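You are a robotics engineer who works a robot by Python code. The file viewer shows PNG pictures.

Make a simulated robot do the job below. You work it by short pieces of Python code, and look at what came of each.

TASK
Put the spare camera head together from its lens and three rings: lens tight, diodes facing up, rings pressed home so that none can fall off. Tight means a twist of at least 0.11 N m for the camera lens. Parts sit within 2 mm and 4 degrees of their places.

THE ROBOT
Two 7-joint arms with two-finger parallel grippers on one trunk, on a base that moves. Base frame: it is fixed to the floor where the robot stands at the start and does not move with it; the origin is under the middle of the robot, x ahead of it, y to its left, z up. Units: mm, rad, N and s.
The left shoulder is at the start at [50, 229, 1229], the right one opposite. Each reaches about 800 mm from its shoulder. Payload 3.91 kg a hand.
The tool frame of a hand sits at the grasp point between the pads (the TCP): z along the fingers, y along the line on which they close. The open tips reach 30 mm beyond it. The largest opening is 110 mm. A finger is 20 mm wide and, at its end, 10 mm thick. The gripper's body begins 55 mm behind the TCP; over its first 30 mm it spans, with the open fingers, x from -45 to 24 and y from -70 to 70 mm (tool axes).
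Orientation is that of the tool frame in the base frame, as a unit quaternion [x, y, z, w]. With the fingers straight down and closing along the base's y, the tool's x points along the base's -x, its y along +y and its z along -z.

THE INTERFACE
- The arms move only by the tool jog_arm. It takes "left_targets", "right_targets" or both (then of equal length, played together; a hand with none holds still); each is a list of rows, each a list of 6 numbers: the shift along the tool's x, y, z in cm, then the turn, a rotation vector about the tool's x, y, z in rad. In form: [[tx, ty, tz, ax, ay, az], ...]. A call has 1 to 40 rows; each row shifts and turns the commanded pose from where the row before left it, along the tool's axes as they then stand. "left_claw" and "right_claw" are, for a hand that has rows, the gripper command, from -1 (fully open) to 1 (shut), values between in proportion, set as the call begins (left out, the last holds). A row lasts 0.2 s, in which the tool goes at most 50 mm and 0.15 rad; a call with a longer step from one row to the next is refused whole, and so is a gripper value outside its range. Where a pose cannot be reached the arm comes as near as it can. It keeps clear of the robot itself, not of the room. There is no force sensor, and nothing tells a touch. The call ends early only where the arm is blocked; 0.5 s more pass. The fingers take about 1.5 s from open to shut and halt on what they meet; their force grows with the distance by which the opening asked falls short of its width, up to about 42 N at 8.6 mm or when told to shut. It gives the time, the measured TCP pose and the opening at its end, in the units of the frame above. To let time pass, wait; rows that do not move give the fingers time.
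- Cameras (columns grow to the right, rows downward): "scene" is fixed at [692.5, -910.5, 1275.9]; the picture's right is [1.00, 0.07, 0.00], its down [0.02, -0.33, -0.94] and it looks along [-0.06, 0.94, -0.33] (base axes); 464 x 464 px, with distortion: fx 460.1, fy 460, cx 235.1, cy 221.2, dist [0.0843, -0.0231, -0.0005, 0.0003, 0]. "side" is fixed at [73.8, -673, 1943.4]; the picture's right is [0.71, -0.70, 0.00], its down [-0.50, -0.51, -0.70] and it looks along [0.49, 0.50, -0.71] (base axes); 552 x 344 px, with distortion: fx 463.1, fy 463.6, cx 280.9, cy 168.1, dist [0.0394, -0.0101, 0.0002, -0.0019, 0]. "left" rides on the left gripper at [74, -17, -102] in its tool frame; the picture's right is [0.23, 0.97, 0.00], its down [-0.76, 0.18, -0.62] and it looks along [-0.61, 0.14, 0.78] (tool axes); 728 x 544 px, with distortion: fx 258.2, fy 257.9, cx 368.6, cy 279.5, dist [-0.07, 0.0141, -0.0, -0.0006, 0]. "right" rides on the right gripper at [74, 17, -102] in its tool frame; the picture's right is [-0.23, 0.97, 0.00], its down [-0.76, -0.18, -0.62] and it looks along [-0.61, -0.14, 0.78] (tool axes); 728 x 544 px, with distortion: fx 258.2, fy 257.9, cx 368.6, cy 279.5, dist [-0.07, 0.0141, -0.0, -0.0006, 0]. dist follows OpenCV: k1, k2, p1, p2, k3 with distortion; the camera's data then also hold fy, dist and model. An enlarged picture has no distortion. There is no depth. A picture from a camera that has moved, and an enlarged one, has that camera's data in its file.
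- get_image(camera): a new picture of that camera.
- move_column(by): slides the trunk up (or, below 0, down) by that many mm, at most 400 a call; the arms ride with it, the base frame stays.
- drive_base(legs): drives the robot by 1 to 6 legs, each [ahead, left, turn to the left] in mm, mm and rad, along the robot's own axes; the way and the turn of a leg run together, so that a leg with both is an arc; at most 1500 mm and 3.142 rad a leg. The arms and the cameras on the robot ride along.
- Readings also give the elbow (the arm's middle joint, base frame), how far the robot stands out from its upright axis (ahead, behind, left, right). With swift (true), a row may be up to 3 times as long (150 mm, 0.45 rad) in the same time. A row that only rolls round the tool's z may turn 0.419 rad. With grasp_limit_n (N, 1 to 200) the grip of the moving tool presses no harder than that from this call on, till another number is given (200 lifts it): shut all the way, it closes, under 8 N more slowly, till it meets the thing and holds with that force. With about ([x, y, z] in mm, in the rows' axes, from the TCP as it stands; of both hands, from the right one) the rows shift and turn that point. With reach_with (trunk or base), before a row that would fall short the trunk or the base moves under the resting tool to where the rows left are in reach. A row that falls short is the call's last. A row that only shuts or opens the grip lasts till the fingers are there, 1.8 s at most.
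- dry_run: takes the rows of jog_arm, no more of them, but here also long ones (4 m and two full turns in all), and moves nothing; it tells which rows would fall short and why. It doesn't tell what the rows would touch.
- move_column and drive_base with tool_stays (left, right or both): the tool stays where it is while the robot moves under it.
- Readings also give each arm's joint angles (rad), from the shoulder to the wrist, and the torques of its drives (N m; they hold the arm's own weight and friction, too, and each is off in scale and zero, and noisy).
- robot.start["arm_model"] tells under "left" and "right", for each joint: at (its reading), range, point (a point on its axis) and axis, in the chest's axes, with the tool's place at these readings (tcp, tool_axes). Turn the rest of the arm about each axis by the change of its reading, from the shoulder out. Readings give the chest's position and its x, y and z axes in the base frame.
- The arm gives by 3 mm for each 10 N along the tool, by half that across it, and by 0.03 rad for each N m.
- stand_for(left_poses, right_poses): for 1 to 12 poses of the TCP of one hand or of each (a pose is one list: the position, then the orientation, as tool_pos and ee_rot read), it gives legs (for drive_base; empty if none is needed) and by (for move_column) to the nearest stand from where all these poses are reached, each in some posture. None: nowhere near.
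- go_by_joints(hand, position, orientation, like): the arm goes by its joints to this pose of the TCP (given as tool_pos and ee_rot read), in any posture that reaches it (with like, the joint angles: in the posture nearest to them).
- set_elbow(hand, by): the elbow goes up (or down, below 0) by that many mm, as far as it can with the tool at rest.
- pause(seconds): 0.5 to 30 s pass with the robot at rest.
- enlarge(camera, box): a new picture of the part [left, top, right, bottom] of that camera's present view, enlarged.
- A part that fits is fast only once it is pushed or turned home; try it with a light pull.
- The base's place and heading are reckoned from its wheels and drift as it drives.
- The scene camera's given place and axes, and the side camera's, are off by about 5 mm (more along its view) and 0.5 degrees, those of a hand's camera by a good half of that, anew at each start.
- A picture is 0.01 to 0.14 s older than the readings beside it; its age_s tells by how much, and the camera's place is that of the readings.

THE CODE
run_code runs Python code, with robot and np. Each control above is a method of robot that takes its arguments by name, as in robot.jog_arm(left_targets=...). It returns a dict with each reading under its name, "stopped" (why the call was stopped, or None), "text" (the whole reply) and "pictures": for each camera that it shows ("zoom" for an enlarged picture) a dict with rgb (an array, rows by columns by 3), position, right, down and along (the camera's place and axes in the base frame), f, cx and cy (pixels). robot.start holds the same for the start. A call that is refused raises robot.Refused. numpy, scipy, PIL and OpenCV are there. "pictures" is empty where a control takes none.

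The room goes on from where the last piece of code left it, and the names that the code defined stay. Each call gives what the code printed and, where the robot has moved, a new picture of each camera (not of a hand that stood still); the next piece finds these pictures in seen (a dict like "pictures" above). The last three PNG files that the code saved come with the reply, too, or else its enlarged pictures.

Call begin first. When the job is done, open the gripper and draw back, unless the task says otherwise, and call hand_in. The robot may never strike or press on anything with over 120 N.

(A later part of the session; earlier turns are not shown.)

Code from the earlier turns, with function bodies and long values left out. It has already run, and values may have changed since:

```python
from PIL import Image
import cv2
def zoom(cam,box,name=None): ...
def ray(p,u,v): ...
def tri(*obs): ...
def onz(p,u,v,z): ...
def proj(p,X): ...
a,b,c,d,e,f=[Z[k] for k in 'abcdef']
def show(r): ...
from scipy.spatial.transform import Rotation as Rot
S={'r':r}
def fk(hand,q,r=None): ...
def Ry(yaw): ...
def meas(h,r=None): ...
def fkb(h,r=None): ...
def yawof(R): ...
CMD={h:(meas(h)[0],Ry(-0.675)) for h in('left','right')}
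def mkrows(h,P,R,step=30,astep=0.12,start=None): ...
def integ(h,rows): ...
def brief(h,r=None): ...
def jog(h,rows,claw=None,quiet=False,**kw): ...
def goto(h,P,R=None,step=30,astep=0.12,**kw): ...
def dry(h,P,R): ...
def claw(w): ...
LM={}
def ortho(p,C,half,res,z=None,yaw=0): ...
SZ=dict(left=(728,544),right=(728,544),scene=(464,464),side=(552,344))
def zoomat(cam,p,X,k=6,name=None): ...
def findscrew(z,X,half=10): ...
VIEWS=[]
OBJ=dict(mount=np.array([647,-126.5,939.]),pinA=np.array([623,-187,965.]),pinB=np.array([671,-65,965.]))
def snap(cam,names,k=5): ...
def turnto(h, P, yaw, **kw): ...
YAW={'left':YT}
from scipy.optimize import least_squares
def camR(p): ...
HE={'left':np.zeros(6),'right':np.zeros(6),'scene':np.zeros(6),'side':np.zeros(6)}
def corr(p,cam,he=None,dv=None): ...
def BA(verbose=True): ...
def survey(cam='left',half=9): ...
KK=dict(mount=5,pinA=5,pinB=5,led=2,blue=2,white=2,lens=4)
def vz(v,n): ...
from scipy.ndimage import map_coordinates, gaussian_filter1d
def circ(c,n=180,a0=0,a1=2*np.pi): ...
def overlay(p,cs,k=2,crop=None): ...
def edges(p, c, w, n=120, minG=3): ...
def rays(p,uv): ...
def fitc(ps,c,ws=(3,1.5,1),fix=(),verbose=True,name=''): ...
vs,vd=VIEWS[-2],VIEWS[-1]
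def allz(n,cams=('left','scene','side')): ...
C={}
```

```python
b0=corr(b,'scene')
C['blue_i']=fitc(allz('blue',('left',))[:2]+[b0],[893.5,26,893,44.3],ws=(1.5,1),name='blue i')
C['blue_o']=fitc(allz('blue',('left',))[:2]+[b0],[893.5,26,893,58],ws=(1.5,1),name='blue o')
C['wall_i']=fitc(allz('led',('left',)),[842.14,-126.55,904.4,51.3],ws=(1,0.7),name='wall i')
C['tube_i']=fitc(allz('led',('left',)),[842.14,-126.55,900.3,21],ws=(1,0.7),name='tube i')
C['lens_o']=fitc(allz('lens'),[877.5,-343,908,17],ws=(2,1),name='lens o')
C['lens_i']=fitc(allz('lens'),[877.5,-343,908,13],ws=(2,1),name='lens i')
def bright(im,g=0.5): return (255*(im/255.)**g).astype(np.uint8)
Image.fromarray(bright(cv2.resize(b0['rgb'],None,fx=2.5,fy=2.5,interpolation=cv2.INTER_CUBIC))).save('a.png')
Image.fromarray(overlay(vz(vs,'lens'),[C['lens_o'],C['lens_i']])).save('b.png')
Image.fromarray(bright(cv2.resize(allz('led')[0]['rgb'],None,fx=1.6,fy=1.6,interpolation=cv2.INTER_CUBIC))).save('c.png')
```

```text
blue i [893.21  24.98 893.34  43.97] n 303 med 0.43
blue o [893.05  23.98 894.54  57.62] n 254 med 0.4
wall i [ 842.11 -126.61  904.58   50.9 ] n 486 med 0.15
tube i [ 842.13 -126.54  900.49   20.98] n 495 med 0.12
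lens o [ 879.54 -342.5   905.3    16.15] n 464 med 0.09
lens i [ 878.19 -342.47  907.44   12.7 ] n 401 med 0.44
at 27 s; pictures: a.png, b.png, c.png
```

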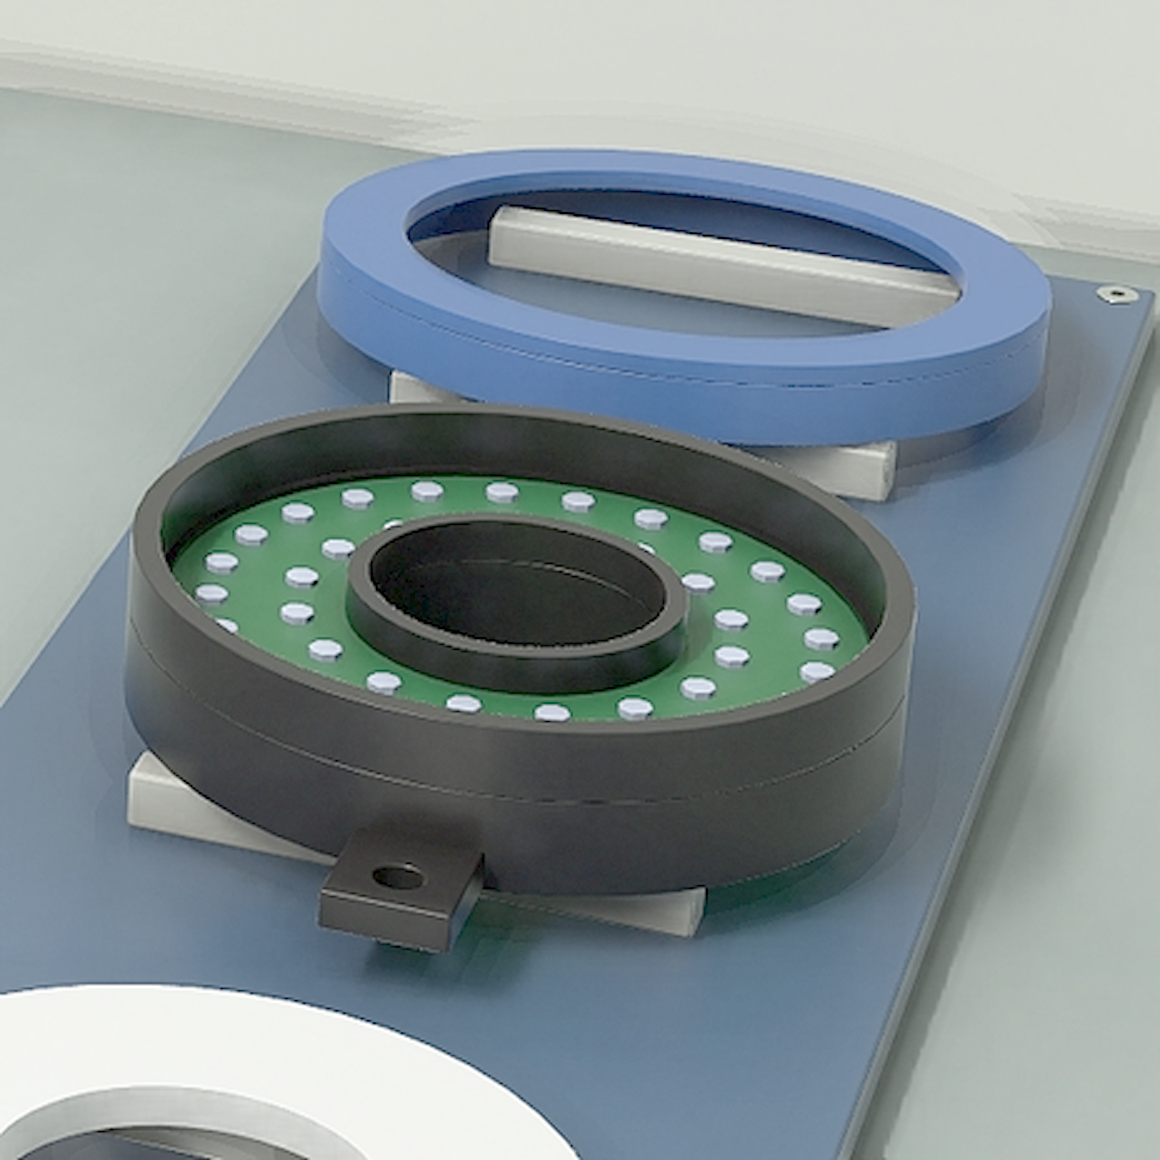

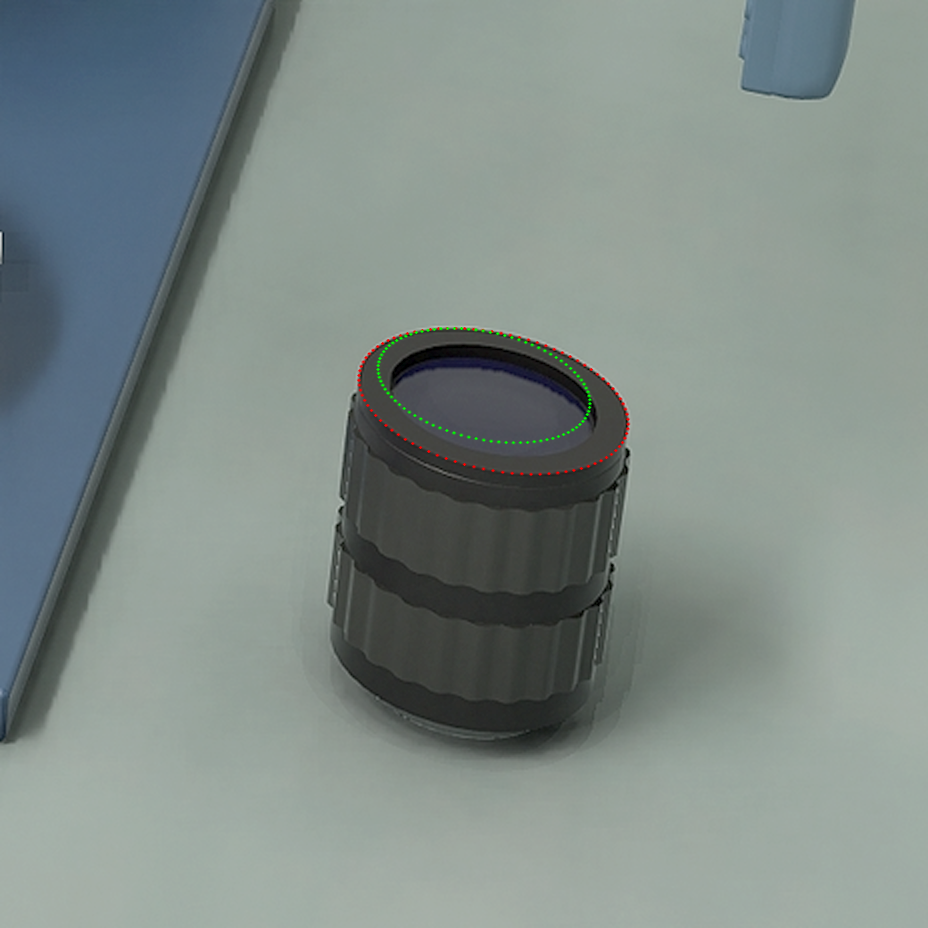

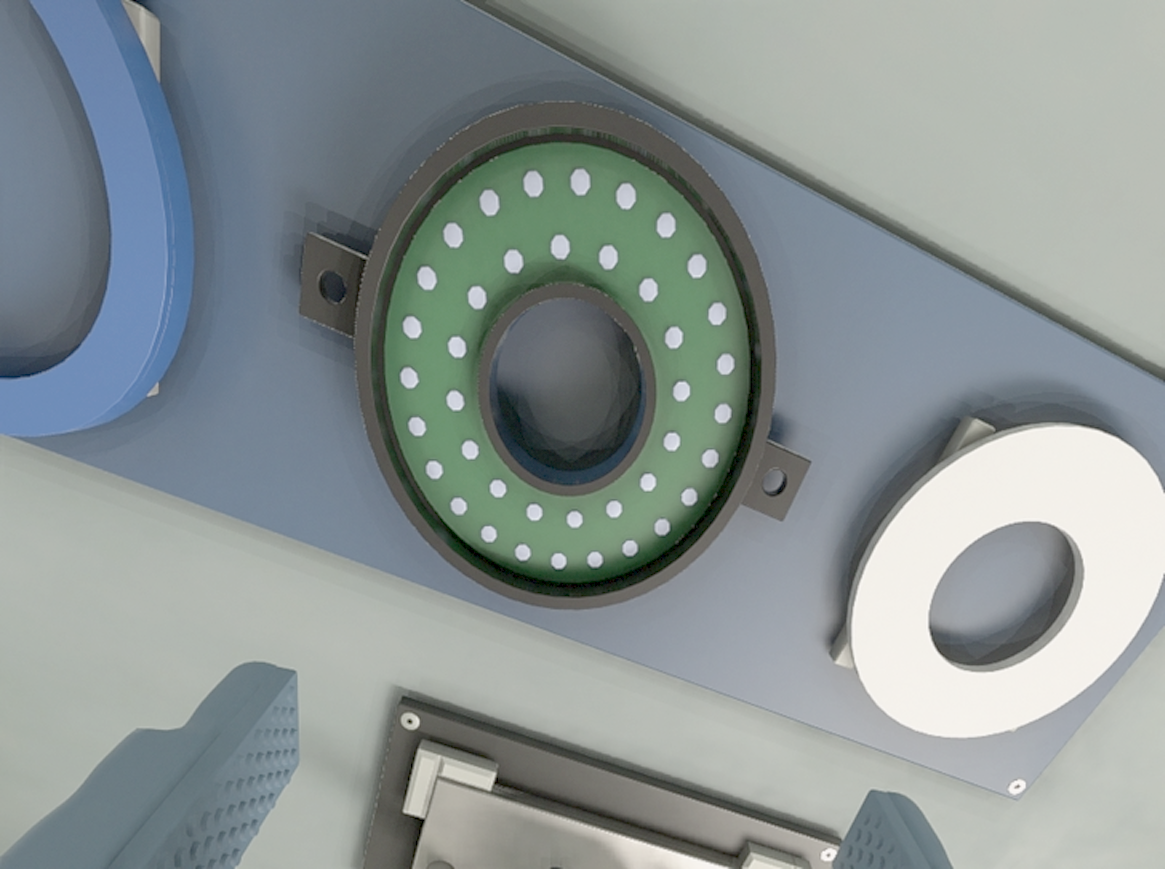

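```python
C['postA']=fitc(allz('pinA'),[620.6,-186,962,6],ws=(1.5,0.8),name='postA')
C['postB']=fitc(allz('pinB'),[668.2,-64,962,6],ws=(1.5,0.8),name='postB')
L0=allz('led')
ims=[ortho(p,[842.1,-126.55,886],85,0.3)[0] for p in L0]
C['earA']=fitc([L0[0],L0[3],L0[4],b0,vz(vd,'led')],[818.3,-187.5,886,3.4],ws=(1.5,0.8),name='earA')
C['earB']=fitc([L0[0],L0[1],L0[2]],[866,-65.5,886,3.4],ws=(1.5,0.8),name='earB')
for A,B in(('postA','postB'),('earA','earB')):
    d=C[B]-C[A];print(np.hypot(*d[:2]),np.arctan2(d[1],d[0])-np.pi/2,(C[A]+C[B])/2)
Image.fromarray(overlay(vz(vs,'mount'),[C['postA'],C['postB'],C['mount_o'],C['mount_i']])).save('a.png')
Image.fromarray(overlay(L0[0],[C['earA'],C['earB']])).save('b.png')
Pm,Rm=meas('left')
tips=[Pm+Rm@np.array([x,y,30]) for x in(-10,10) for y in(-55,55)]
pz=corr(zoomat('scene',corr(vs['p'],'scene'),Pm+Rm@np.array([0,0,30]),4.5),'scene')
Image.fromarray(overlay(pz,[np.array(tips)])).save('c.png')
```

```text
postA [ 620.44 -186.33  960.61    6.32] n 817 med 0.11
postB [668.24 -63.42 960.28   6.39] n 799 med 0.09
earA [ 817.92 -188.02  885.47    3.4 ] n 598 med 0.17
earB [866.43 -65.05 885.75   3.21] n 360 med 0.2
131.88427957574498 -0.37092098089192027 [ 644.34 -124.87  960.45    6.36]
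132.1937024516218 -0.3756995235764373 [ 842.17 -126.54  885.61    3.31]
at 27 s; pictures: a.png, b.png, c.png
```

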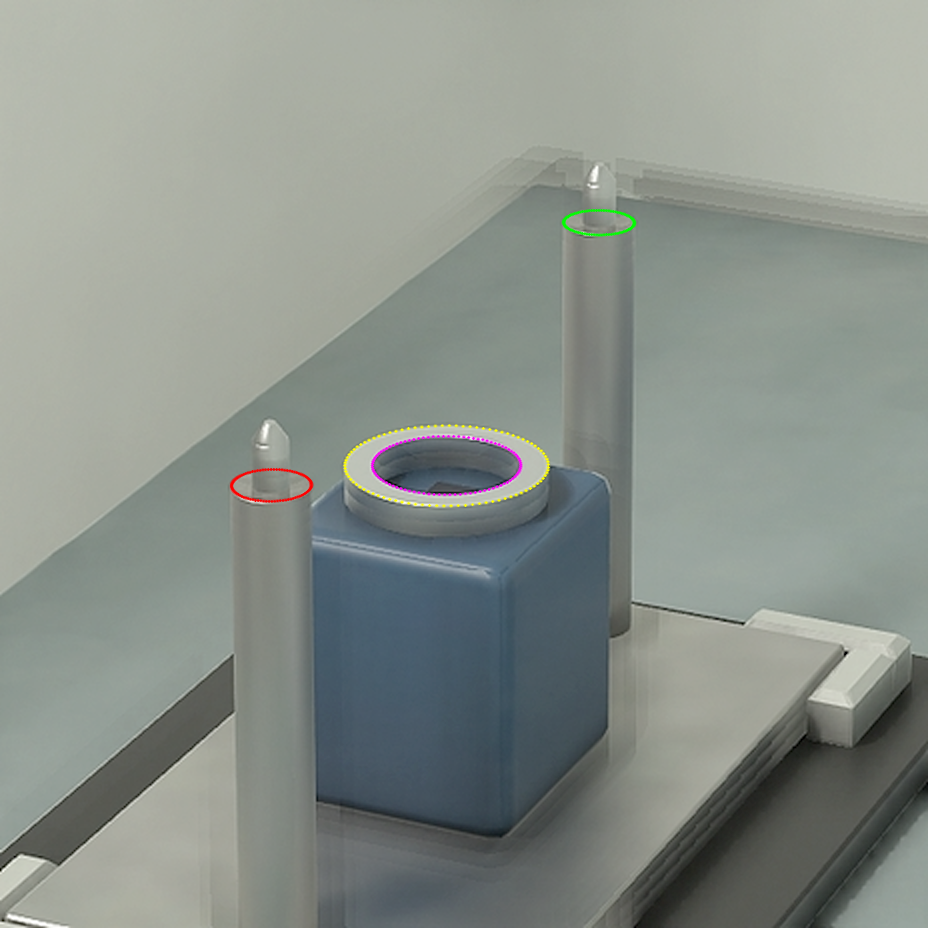

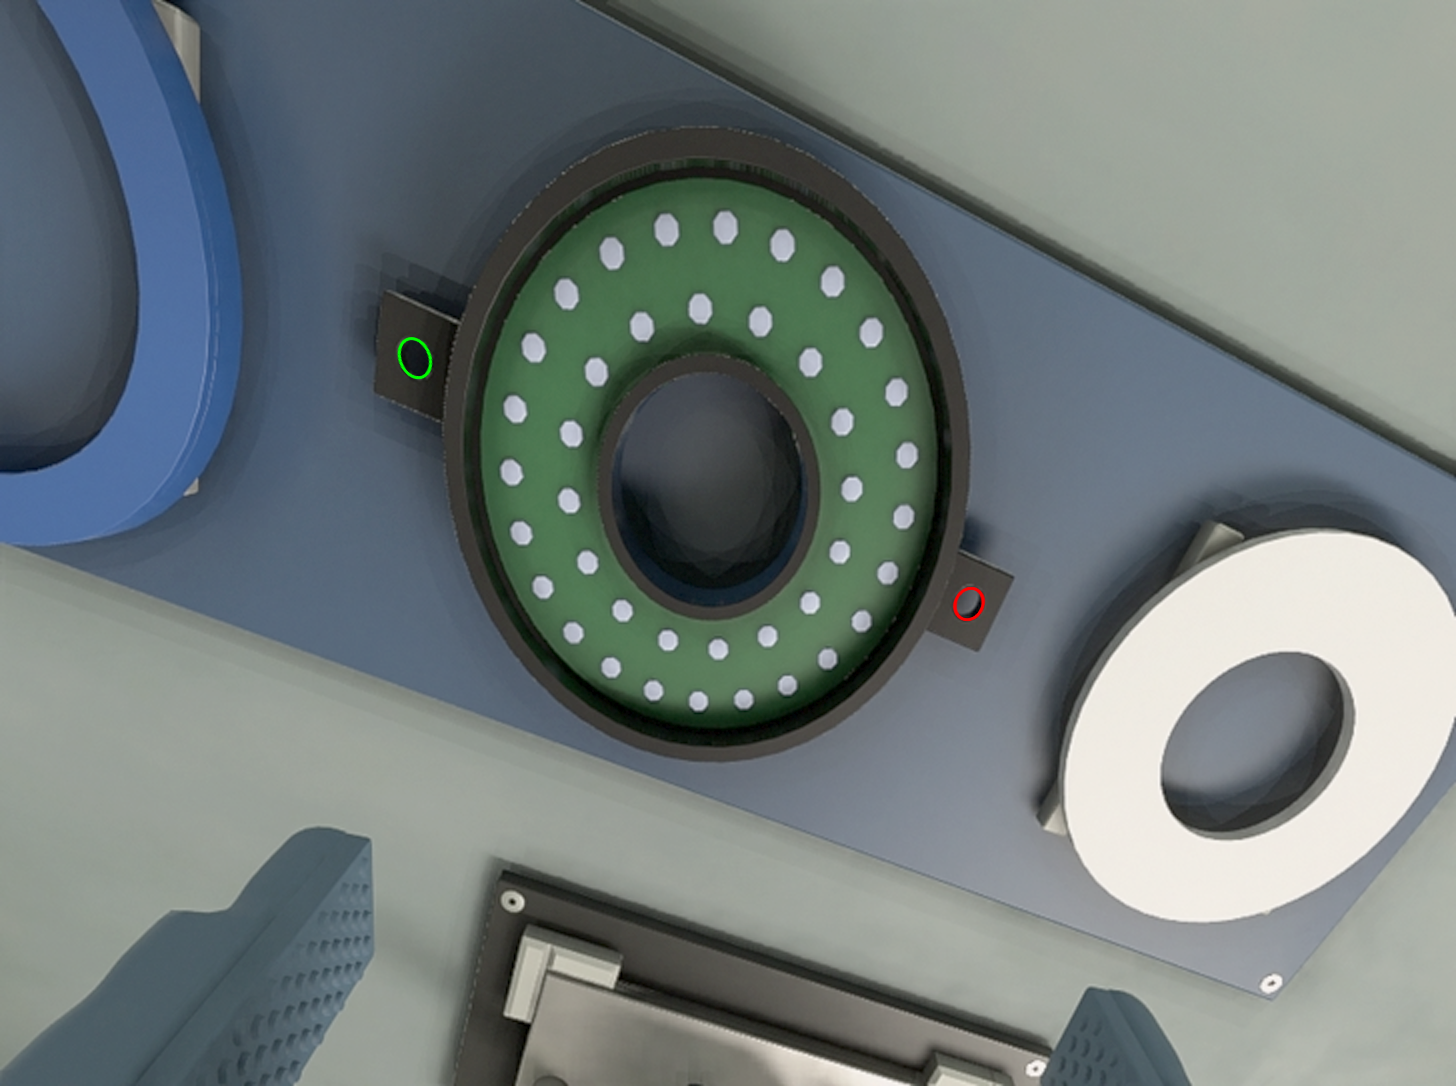

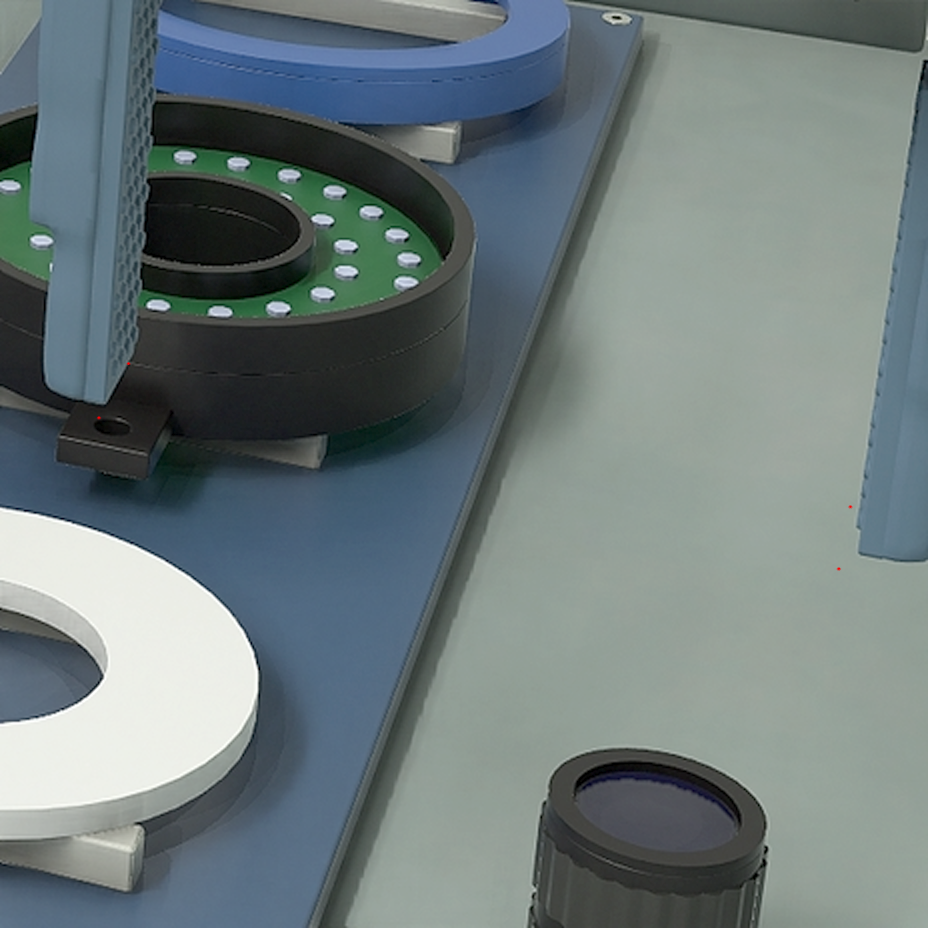

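```python
vl=VIEWS[-3]
# nominal camera-in-tool
def camtool(h):
    sgn=-1 if h=='left' else 1
    p=robot.start['pictures'][h]; Rt=Rot.from_quat(robot.start[h+'_ee_rot']).as_matrix()
    return np.array([74,17*sgn,-102.]),None
RCT={}
Rs=[Rot.from_quat(v['r']['left_ee_rot']).as_matrix().T@camR(v['p']) for v in VIEWS if v['cam']=='left']
RCT['left']=Rot.from_matrix(Rs).mean().as_matrix()
ts=np.array([Rot.from_quat(v['r']['left_ee_rot']).as_matrix().T@(v['p']['position']-np.array(v['r']['left_tool_pos'])) for v in VIEWS if v['cam']=='left'])
print(RCT['left'],ts,ts.mean(0))
TCT={'left':np.array([74,-17,-102.])}
def toolfromcam(q,h='left'):
    Rc=camR(q)@Rot.from_rotvec(HE[h][3:]).as_matrix().T; Pc=q['position']-Rc@HE[h][:3]
    Rt=Rc@RCT[h].T; return Pc-Rt@TCT[h],Rt
q=corr(vl['p'],'left',None,vl['dv']);Pv,Rv=toolfromcam(q);print(Pv,yawof(Rv),Pm,CMD['left'][0])
for v in VIEWS:
    if v['cam']=='left':
        P_,R_=toolfromcam(corr(v['p'],'left',None,v['dv'])); print(P_-v['cmd'][0],1000*Rot.from_matrix(R_@v['cmd'][1].T).as_rotvec())
tp=lambda x,y,z:Pv+Rv@np.array([x,y,z])
za=corr(zoomat('left',q,tp(0,-55,25),6),'left',None,vl['dv']);zb=corr(zoomat('left',q,tp(0,55,25),6),'left',None,vl['dv'])
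tips=np.array([tp(x,y,30) for x in(-10,10) for y in(-55,55)])
Image.fromarray(np.hstack([overlay(za,[tips],1),overlay(zb,[tips],1)])).save('a.png')
sa=corr(zoomat('scene',corr(vs['p'],'scene'),tp(0,-55,25),8),'scene');sb=corr(zoomat('scene',corr(vs['p'],'scene'),tp(0,55,25),8),'scene')
Image.fromarray(np.hstack([overlay(sa,[tips],1.5),overlay(sb,[tips],1.5)])).save('b.png')
```

```text
[[ 0.23 -0.76 -0.61]
 [ 0.97  0.18  0.14]
 [ 0.   -0.62  0.78]] [[  73.83  -17.04 -101.73]
 [  74.33  -17.16 -103.53]
 [  73.13  -16.24 -102.06]
 [  72.76  -16.56 -101.92]
 [  73.76  -17.82 -102.55]
 [  72.37  -17.57 -102.57]
 [  73.39  -17.   -103.24]
 [  73.    -16.94 -103.15]
 [  73.65  -14.87 -102.91]
 [  73.93  -17.73 -103.58]
 [  73.87  -18.97 -102.51]] [  73.46  -17.08 -102.7 ]
[ 849.9  -330.87  988.26] 1.2040873613773613 [ 848.2 -330.5  988.1] [ 850. -330.  990.]
[ 0.13 -0.81 -2.45] [-6.41  2.45 -3.68]
[-0.73 -0.45 -2.02] [-4.33 -3.08 -2.24]
[-0.82  0.31 -1.75] [-4.19 -3.06  3.45]
[-1.1  -0.8  -2.48] [-5.21 -2.45  6.42]
[-0.76 -0.87 -1.86] [-2.9  -1.68  3.48]
[-0.42 -1.4  -1.86] [-1.83  2.89  0.04]
[-1.41  0.49 -3.28] [-3.43  1.7  -3.66]
[-0.53  0.02 -3.21] [-6.13  0.63  4.86]
[-0.67 -0.26 -2.96] [-0.5   3.94 -2.08]
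[-1.12 -0.98 -2.51] [-2.63  0.51 -0.63]
[-0.1  -0.87 -1.74] [0.3  2.34 4.09]
at 27 s; pictures: a.png, b.png
```

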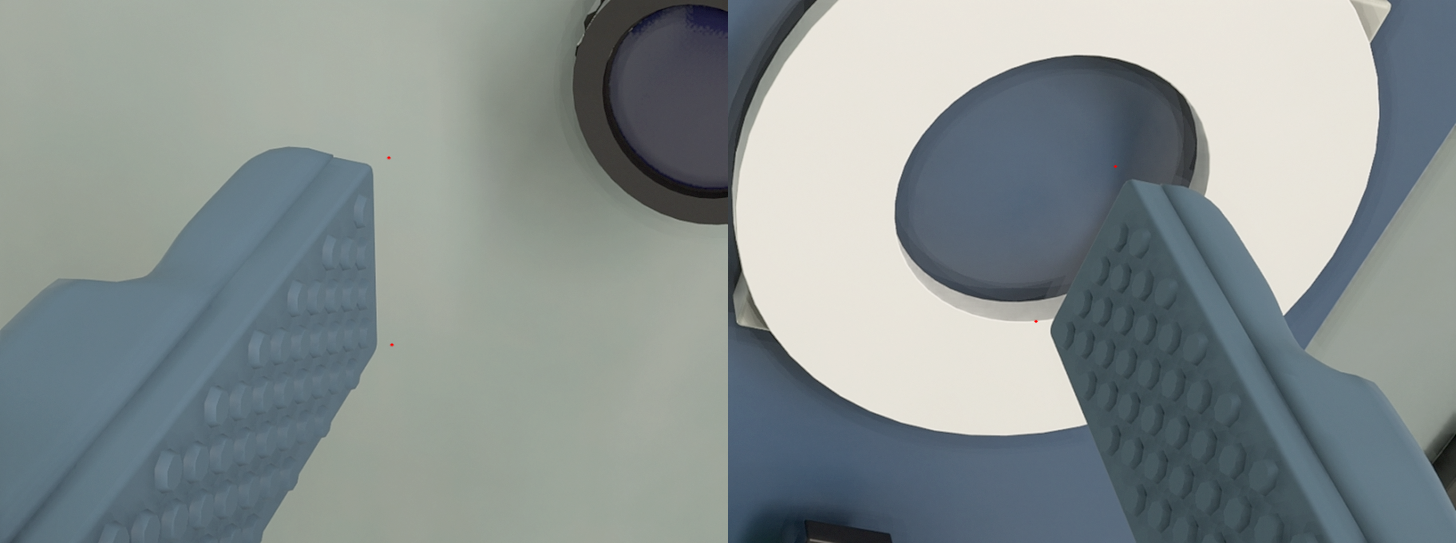

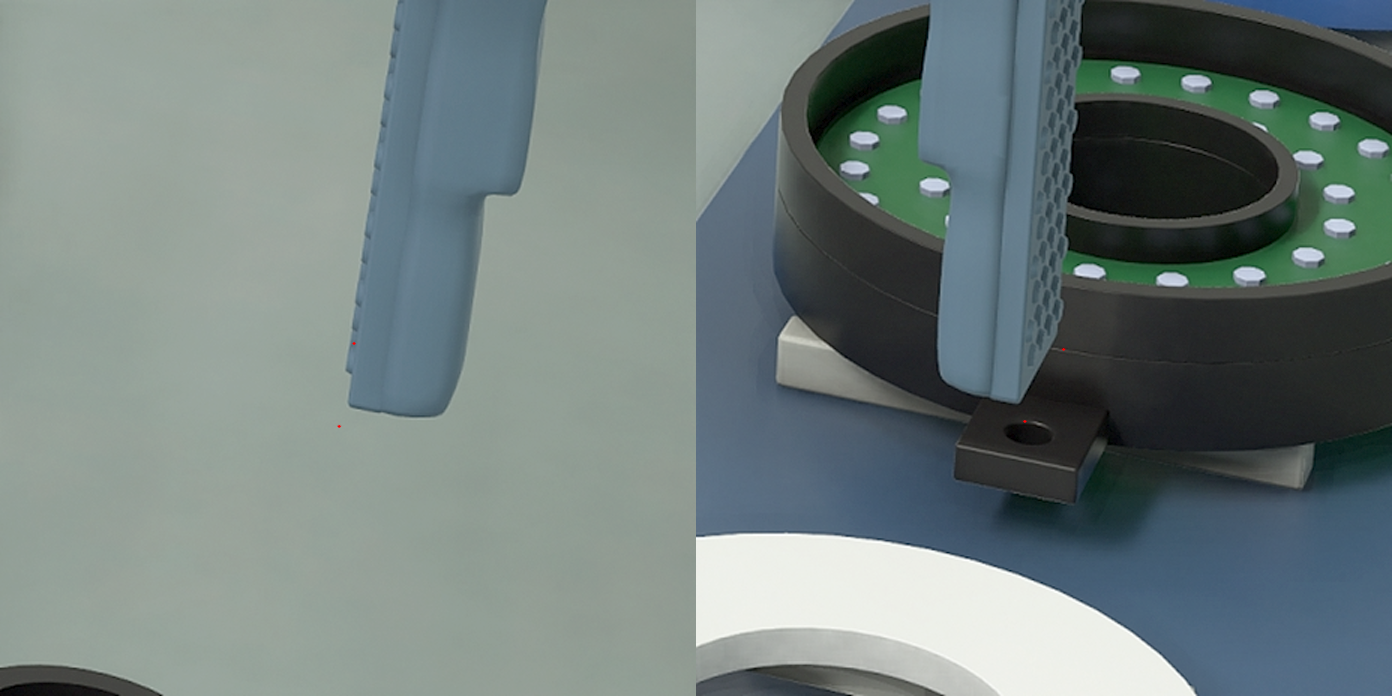

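```python
for pa,pb in(((za,372,166),(sa,349/1.5,407/1.5)),((zb,402,180),(sb,325/1.5,403/1.5))):
    X,e=tri(pa,pb);print(Rv.T@(X-Pv),e)
CMD['left']=(CMD['left'][0]+np.array([-0.7,-0.5,-2.4]),Rot.from_rotvec([-0.003,0.0004,0.001]).as_matrix()@CMD['left'][1])
def look(cam='left',quiet=False):
    # resect the camera from the landmarks; returns view dict with corrected pose
    r=robot.get_image(camera=cam);p=r['pictures'][cam];obs={};pc=corr(p,cam)
    for n,X in LM.items():
        c=(X-pc['position'])@pc['along']
        if c<30: continue
        u,v=proj(pc,X)[0];W,H=SZ[cam]
        if not(12<u<W-12 and 12<v<(H-12 if cam in('scene','side') else 330)): continue
        z=corr(zoomat(cam,pc,X),cam); o,im=findscrew(z,X,8)
        if o is not None and abs(o[2]-3.35)<0.3: obs[n]=o[0]
    hand=cam in('left','right')
    def res(dv):
        q=corr(p,cam,None,dv);out=[]
        for n,o in obs.items():
            d=LM[n]-q['position'];c=np.array([d@q['right'],d@q['down'],d@q['along']]);out+=list((c[:2]/c[2]-o)/0.0006)
        return np.array(out+list(dv[:3]/0.8)+list(dv[3:]/0.0015))
    s_=least_squares(res,np.zeros(6),x_scale=[1,1,1,.001,.001,.001])
    v=dict(cam=cam,p={k:w for k,w in p.items() if k!='rgb'},obs=obs,dv=s_.x,rgb=p['rgb'],r={k:w for k,w in S['r'].items() if k!='pictures'},cmd=CMD.get(cam))
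    v['q']=corr(p,cam,None,s_.x)
    if cam=='left':
        v['P'],v['R']=toolfromcam(v['q'])
        if not quiet: print('vis',list(obs),'cost %.1f'%(2*s_.cost),'P',v['P'],'yaw %.4f'%yawof(v['R']),'tilt',1000*Rot.from_matrix(v['R']@Ry(yawof(v['R'])).T).as_rotvec()[:2],'P-cmd',v['P']-CMD[cam][0])
    elif not quiet: print(cam,list(obs),'cost %.1f'%(2*s_.cost),s_.x[:3],s_.x[3:]*1000)
    return v
def zv(v,X,k,name=None): return corr(zoomat(v['cam'],v['q'],X,k),v['cam'],None,v['dv'])
SC=corr(vs['p'],'scene');SD=corr(vd['p'],'side')
def zs(X,k=6,cam='scene'): return corr(zoomat(cam,SC if cam=='scene' else SD,X,k),cam)
def save(name,*ims): 
    h=max(i.shape[0] for i in ims)
    Image.fromarray(np.hstack([np.pad(i,((0,h-i.shape[0]),(0,0),(0,0))) for i in ims])).save(name+'.png')
lens=C['lens_o'][:3].copy()
r=goto('left',[lens[0],lens[1],950],1.2,claw=claw(60))
v=look()
z=zv(v,lens,4); c=fitc([z],C['lens_o'],ws=(1.5,0.8),fix=(2,),name='lens')
save('a',overlay(z,[c],1),overlay(zs(lens+[0,0,5],4.5),[c],1))
```

```text
[ 10.03 -55.75  27.49] [0.04201190799533786, 0.04201190799543393]
[10.05 55.7  27.63] [0.21609033490443427, 0.21609033490462037]
left t=28.0 stop=None pos=[ 880.9 -343.3  949.8] err=[ 1.36 -0.8  -0.2 ] yaw=1.204 rerr=[ 1.13 -1.65  3.75] open=60.5
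    q=[1.477, 0.557, -1.747, 0.871, -1.487, 1.347, -0.951] tq=[22.22, 0.23, 4.7, -1.04, -0.07, -0.12, 0.04] elbV=164 chestz=1234.8
vis ['n1', 't1', 'n4', 't3'] cost 1.8 P [ 879.65 -342.39  951.41] yaw 1.2035 tilt [ 0.61 -0.89] P-cmd [0.1  0.11 1.41]
lens [ 879.62 -342.56  905.3    16.13] n 120 med 0.03
at 28 s; pictures: scene, left, side, a.png
```

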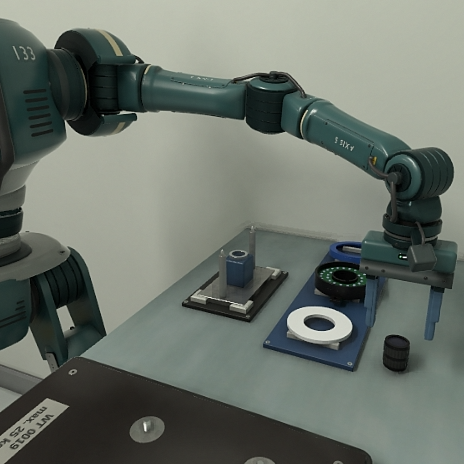

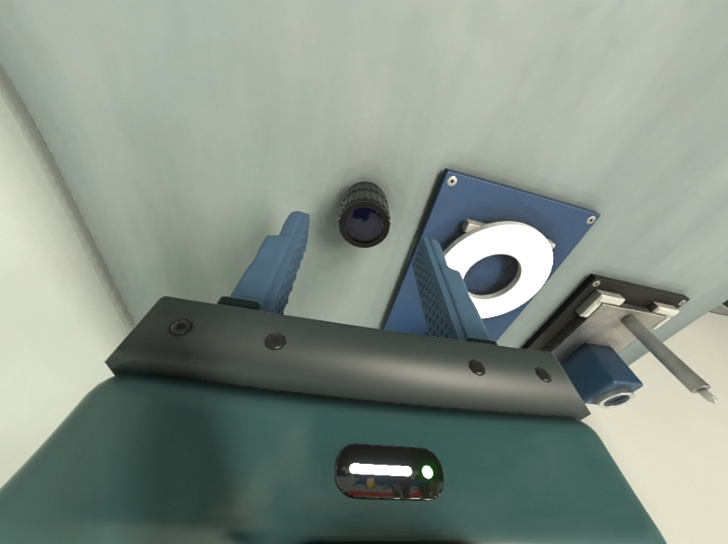

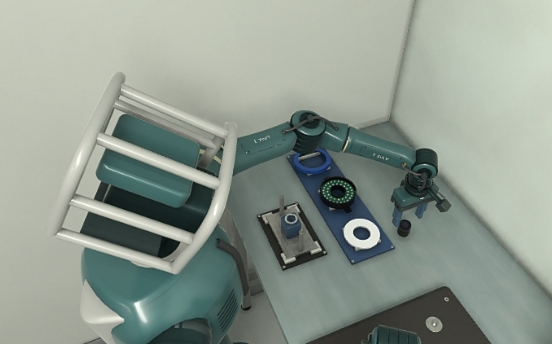

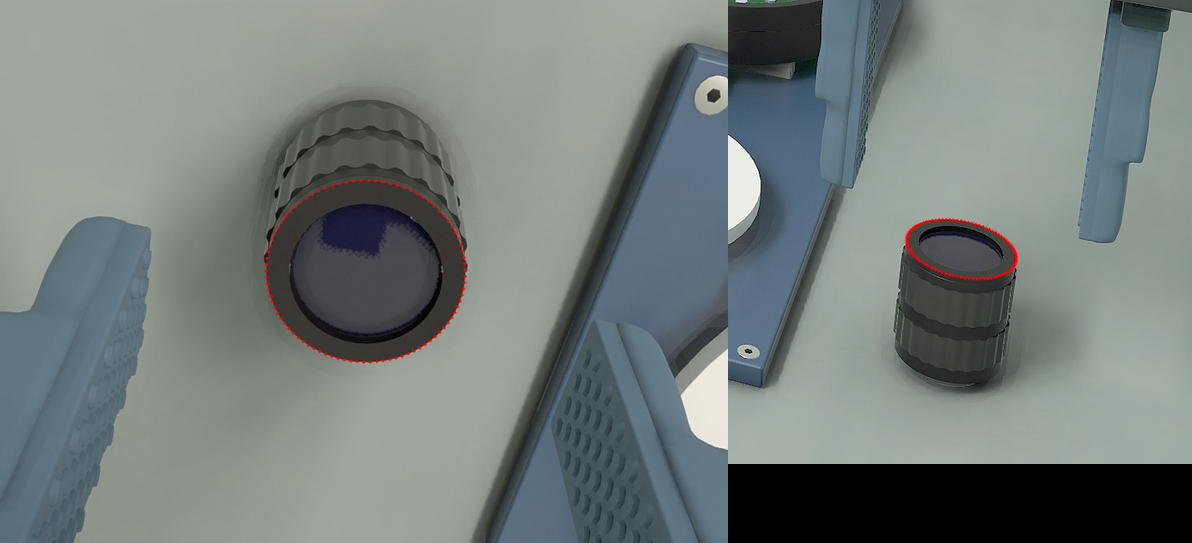

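```python
def on_tool_z(p,u,w,Pv,Rv,zt):
    o,d=ray(p,u,w);o=Rv.T@(o-Pv);d=Rv.T@d;return o+d*(zt-o[2])/d[2]
print(on_tool_z(za,376,346,Pv,Rv,27.5),on_tool_z(zb,1051-728,330,Pv,Rv,27.5))
TIP=28.
lens=np.array([879.6,-342.55,905.3])
r=goto('left',[lens[0],lens[1],904],1.2,step=12)
v=look()
z=zv(v,lens,3); c=fitc([z],C['lens_o'],ws=(1.5,0.8),fix=(2,),name='lens')
print('lens in tool',v['R'].T@(c[:3]-v['P']))
save('a',overlay(z,[c],1),overlay(zs(lens+[0,0,-10],5),[c],1))
```

```text
[ -8.94 -55.74  27.5 ] [-9.21 55.81 27.5 ]
left t=29.1 stop=None pos=[ 878.7 -344.4  904. ] err=[-0.9  -1.85 -0.  ] yaw=1.205 rerr=[ 2.26 -3.3   5.4 ] open=60.4
    q=[1.391, 0.513, -1.749, 0.787, -1.496, 1.271, -0.986] tq=[22.29, 0.61, 4.24, -0.71, -0.1, -0.14, 0.05] elbV=152 chestz=1234.8
vis ['n1', 't1', 't3'] cost 2.9 P [ 879.6  -342.29  905.57] yaw 1.2038 tilt [ 0.45 -3.86] P-cmd [-0.    0.26  1.57]
lens [ 879.65 -342.49  905.3    16.15] n 120 med 0.03
lens in tool [ 0.17 -0.12  0.27]
at 29 s; pictures: scene, left, side, a.png
```

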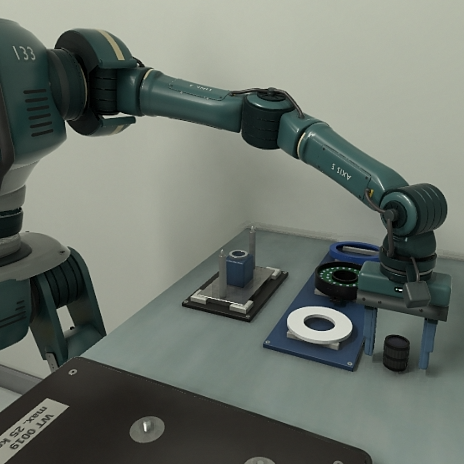

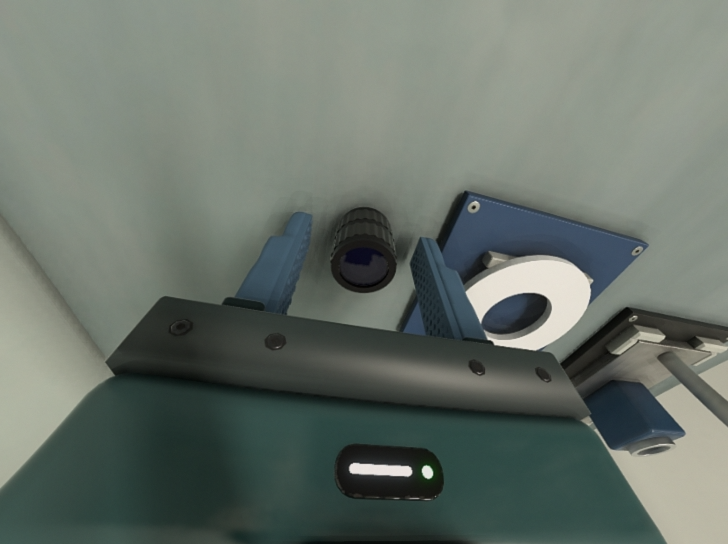

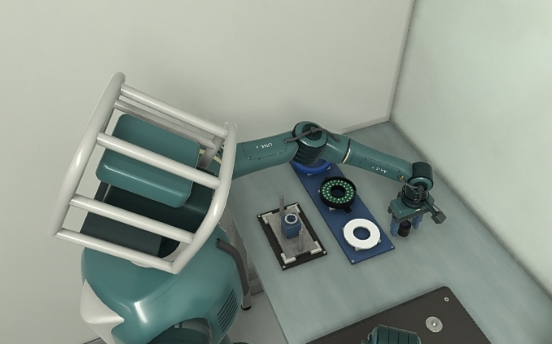

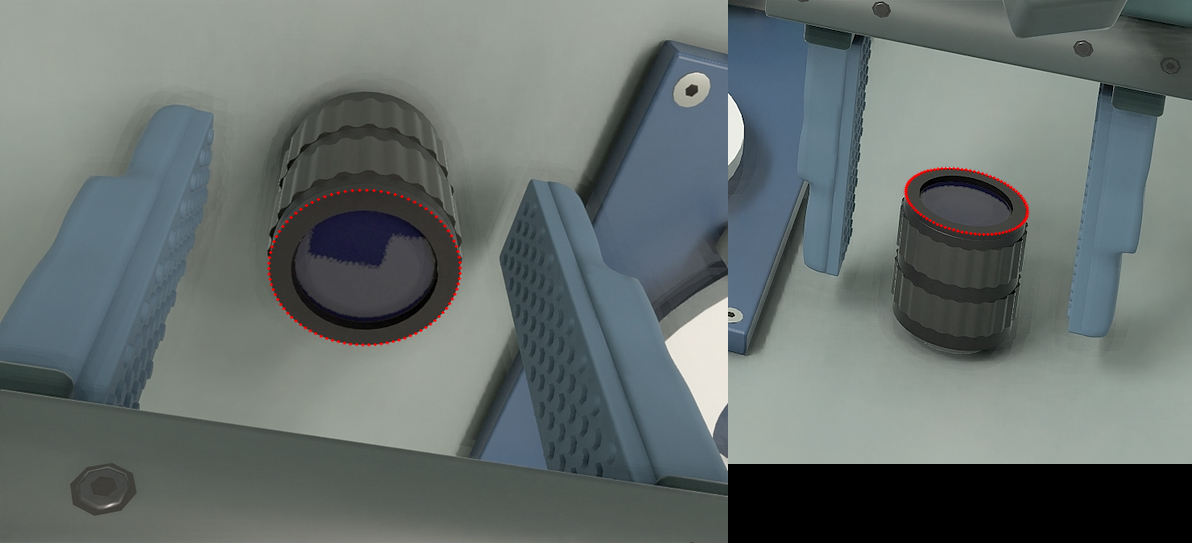

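```python
Z6=[0.]*6
r=jog('left',[Z6],claw=1,grasp_limit_n=15)
r=jog('left',[Z6]*3)
r=goto('left',[lens[0],lens[1],960],1.2,step=15)
v=look()
P,R=v['P'],v['R']
z=zv(v,P,3); c=fitc([z],[P[0],P[1],P[2]-0.27,16.15],ws=(1.5,0.8),fix=(3,),name='lens')
print('lens in tool',R.T@(c[:3]-P))
thr=[c[0],c[1],c[2]-40,12.5];bar=[c[0],c[1],c[2]-36,16.5]
save('a',overlay(z,[c],1),overlay(zs(P+[0,0,-20],6),[c,thr,bar],2))
```

```text
left t=31.6 stop=None pos=[ 878.6 -344.4  904. ] err=[-1.   -1.85 -0.  ] yaw=1.204 rerr=[ 2.26 -3.3   3.75] open=33.3
    q=[1.393, 0.513, -1.749, 0.787, -1.497, 1.271, -0.986] tq=[22.32, 0.57, 4.42, -0.88, -0.03, -0.04, 0.01] elbV=152 chestz=1234.7
left t=32.3 stop=None pos=[ 878.6 -344.4  904. ] err=[-1.   -1.85 -0.  ] yaw=1.204 rerr=[ 2.26 -3.3   3.75] open=33.3
    q=[1.393, 0.513, -1.749, 0.787, -1.497, 1.271, -0.986] tq=[22.28, 0.51, 4.68, -0.66, 0.02, -0.01, 0.01] elbV=152 chestz=1234.7
left t=33.5 stop=None pos=[ 879.9 -343.1  960. ] err=[ 0.3  -0.55  0.  ] yaw=1.205 rerr=[ 2.26 -3.3   5.4 ] open=33.3
    q=[1.491, 0.564, -1.737, 0.885, -1.494, 1.365, -0.944] tq=[22.92, -0.15, 4.7, -0.75, 0.06, 0.03, 0.05] elbV=163 chestz=1234.7
vis ['n1', 't1', 'n4', 't3'] cost 3.5 P [ 880.15 -342.26  961.07] yaw 1.2046 tilt [-0.94 -4.03] P-cmd [0.55 0.29 1.07]
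lens [ 880.18 -342.31  960.78   16.15] n 119 med 0.05
lens in tool [ 0.03 -0.04  0.29]
at 33 s; pictures: scene, left, side, a.png
```

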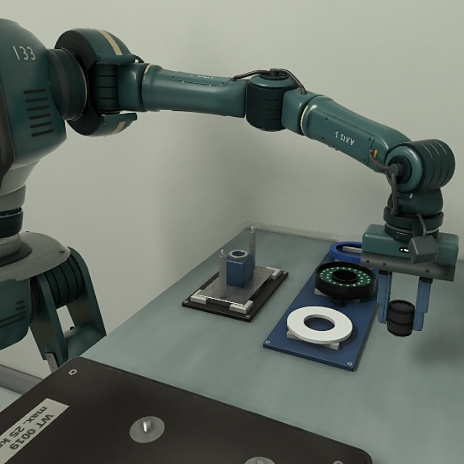

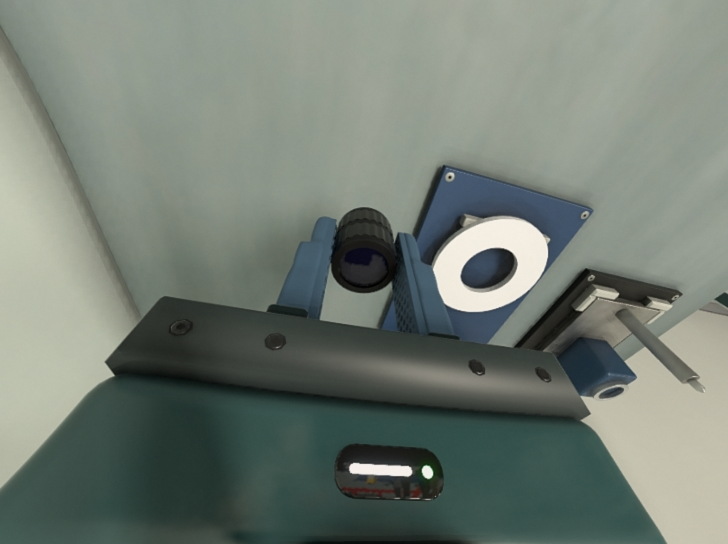

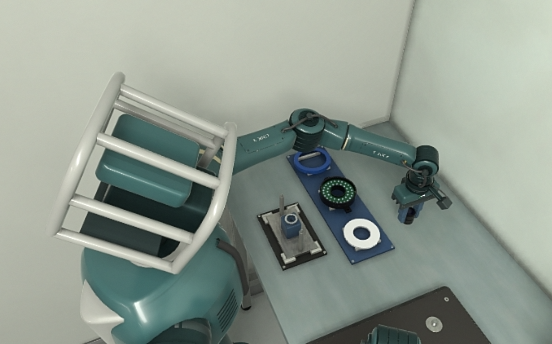

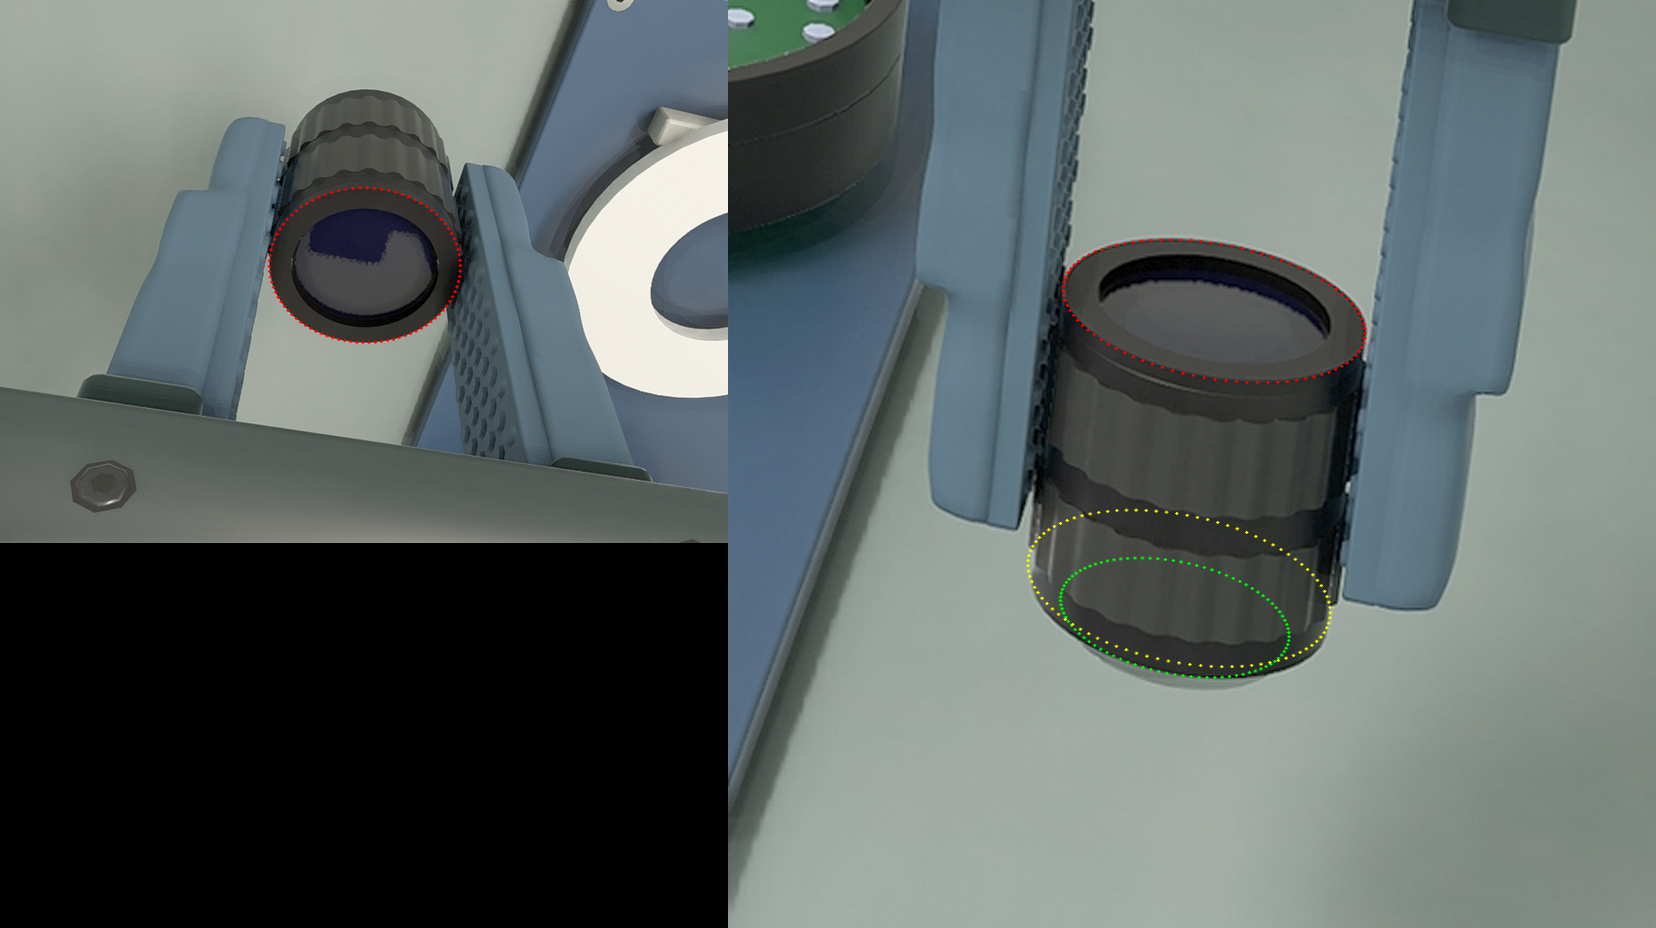

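```python
MO=C['mount_o'][:3].copy()
YAW['left']=1.2
r=goto('left',[lens[0]-40,lens[1]+20,1035],1.2,step=25)
r=turnto('left',[MO[0],MO[1],1035],4.35)
r=goto('left',[MO[0],MO[1],990],step=12)
v=look()
P,R=v['P'],v['R']
def lenscircles(P,R):
    a=np.linspace(0,2*np.pi,90,endpoint=False)
    return [np.array([P+R@np.array([rr*np.cos(t),rr*np.sin(t),zz]) for t in a]) for rr,zz in((16.15,0.3),(16.5,37.8),(12.5,41.8))]
print('lens bottom',P+R@np.array([0,0,41.8])-MO)
save('a',overlay(zv(v,MO+[0,0,15],4),[C['mount_o'],C['mount_i']],1),overlay(zs(MO+[0,0,15],6),[C['mount_i']]+lenscircles(P,R),2))
```

```text
left t=34.6 stop=None pos=[ 839.8 -322.8 1035.6] err=[ 0.2  -0.25  0.6 ] yaw=1.204 rerr=[ 1.74 -6.08  3.75] open=33.3
    q=[1.637, 0.744, -1.717, 1.258, -1.499, 1.489, -0.754] tq=[20.08, -0.33, 6.49, -1.13, 0.08, 0.08, 0.02] elbV=217 chestz=1234.7
left t=39.9 stop=None pos=[ 645.1 -125.3 1034.6] err=[ 0.72 -0.4  -0.4 ] yaw=-1.929 rerr=[0.51 2.78 4.2 ] open=33.3
    q=[1.747, 1.562, -1.775, 2.4, -1.587, 1.552, 2.724] tq=[6.96, -1.61, 5.25, -0.47, 0.07, 0.03, -0.04] elbV=388 chestz=1232.1
left t=41.1 stop=None pos=[ 645.2 -126.1  991. ] err=[ 0.82 -1.2   1.  ] yaw=-1.935 rerr=[ 2.16  3.92 -1.87] open=33.3
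    q=[1.635, 1.543, -1.85, 2.381, -1.721, 1.424, 2.733] tq=[7.87, -0.07, 5.17, 1.07, 0.08, 0.02, 0.01] elbV=388 chestz=1232.1
vis ['n2', 'n3', 'n4'] cost 4.4 P [ 644.71 -125.6   990.94] yaw -1.9324 tilt [1.01 2.8 ] P-cmd [ 0.33 -0.7   0.94]
lens bottom [ 0.21 -0.66 10.73]
at 41 s; pictures: scene, left, side, a.png
```

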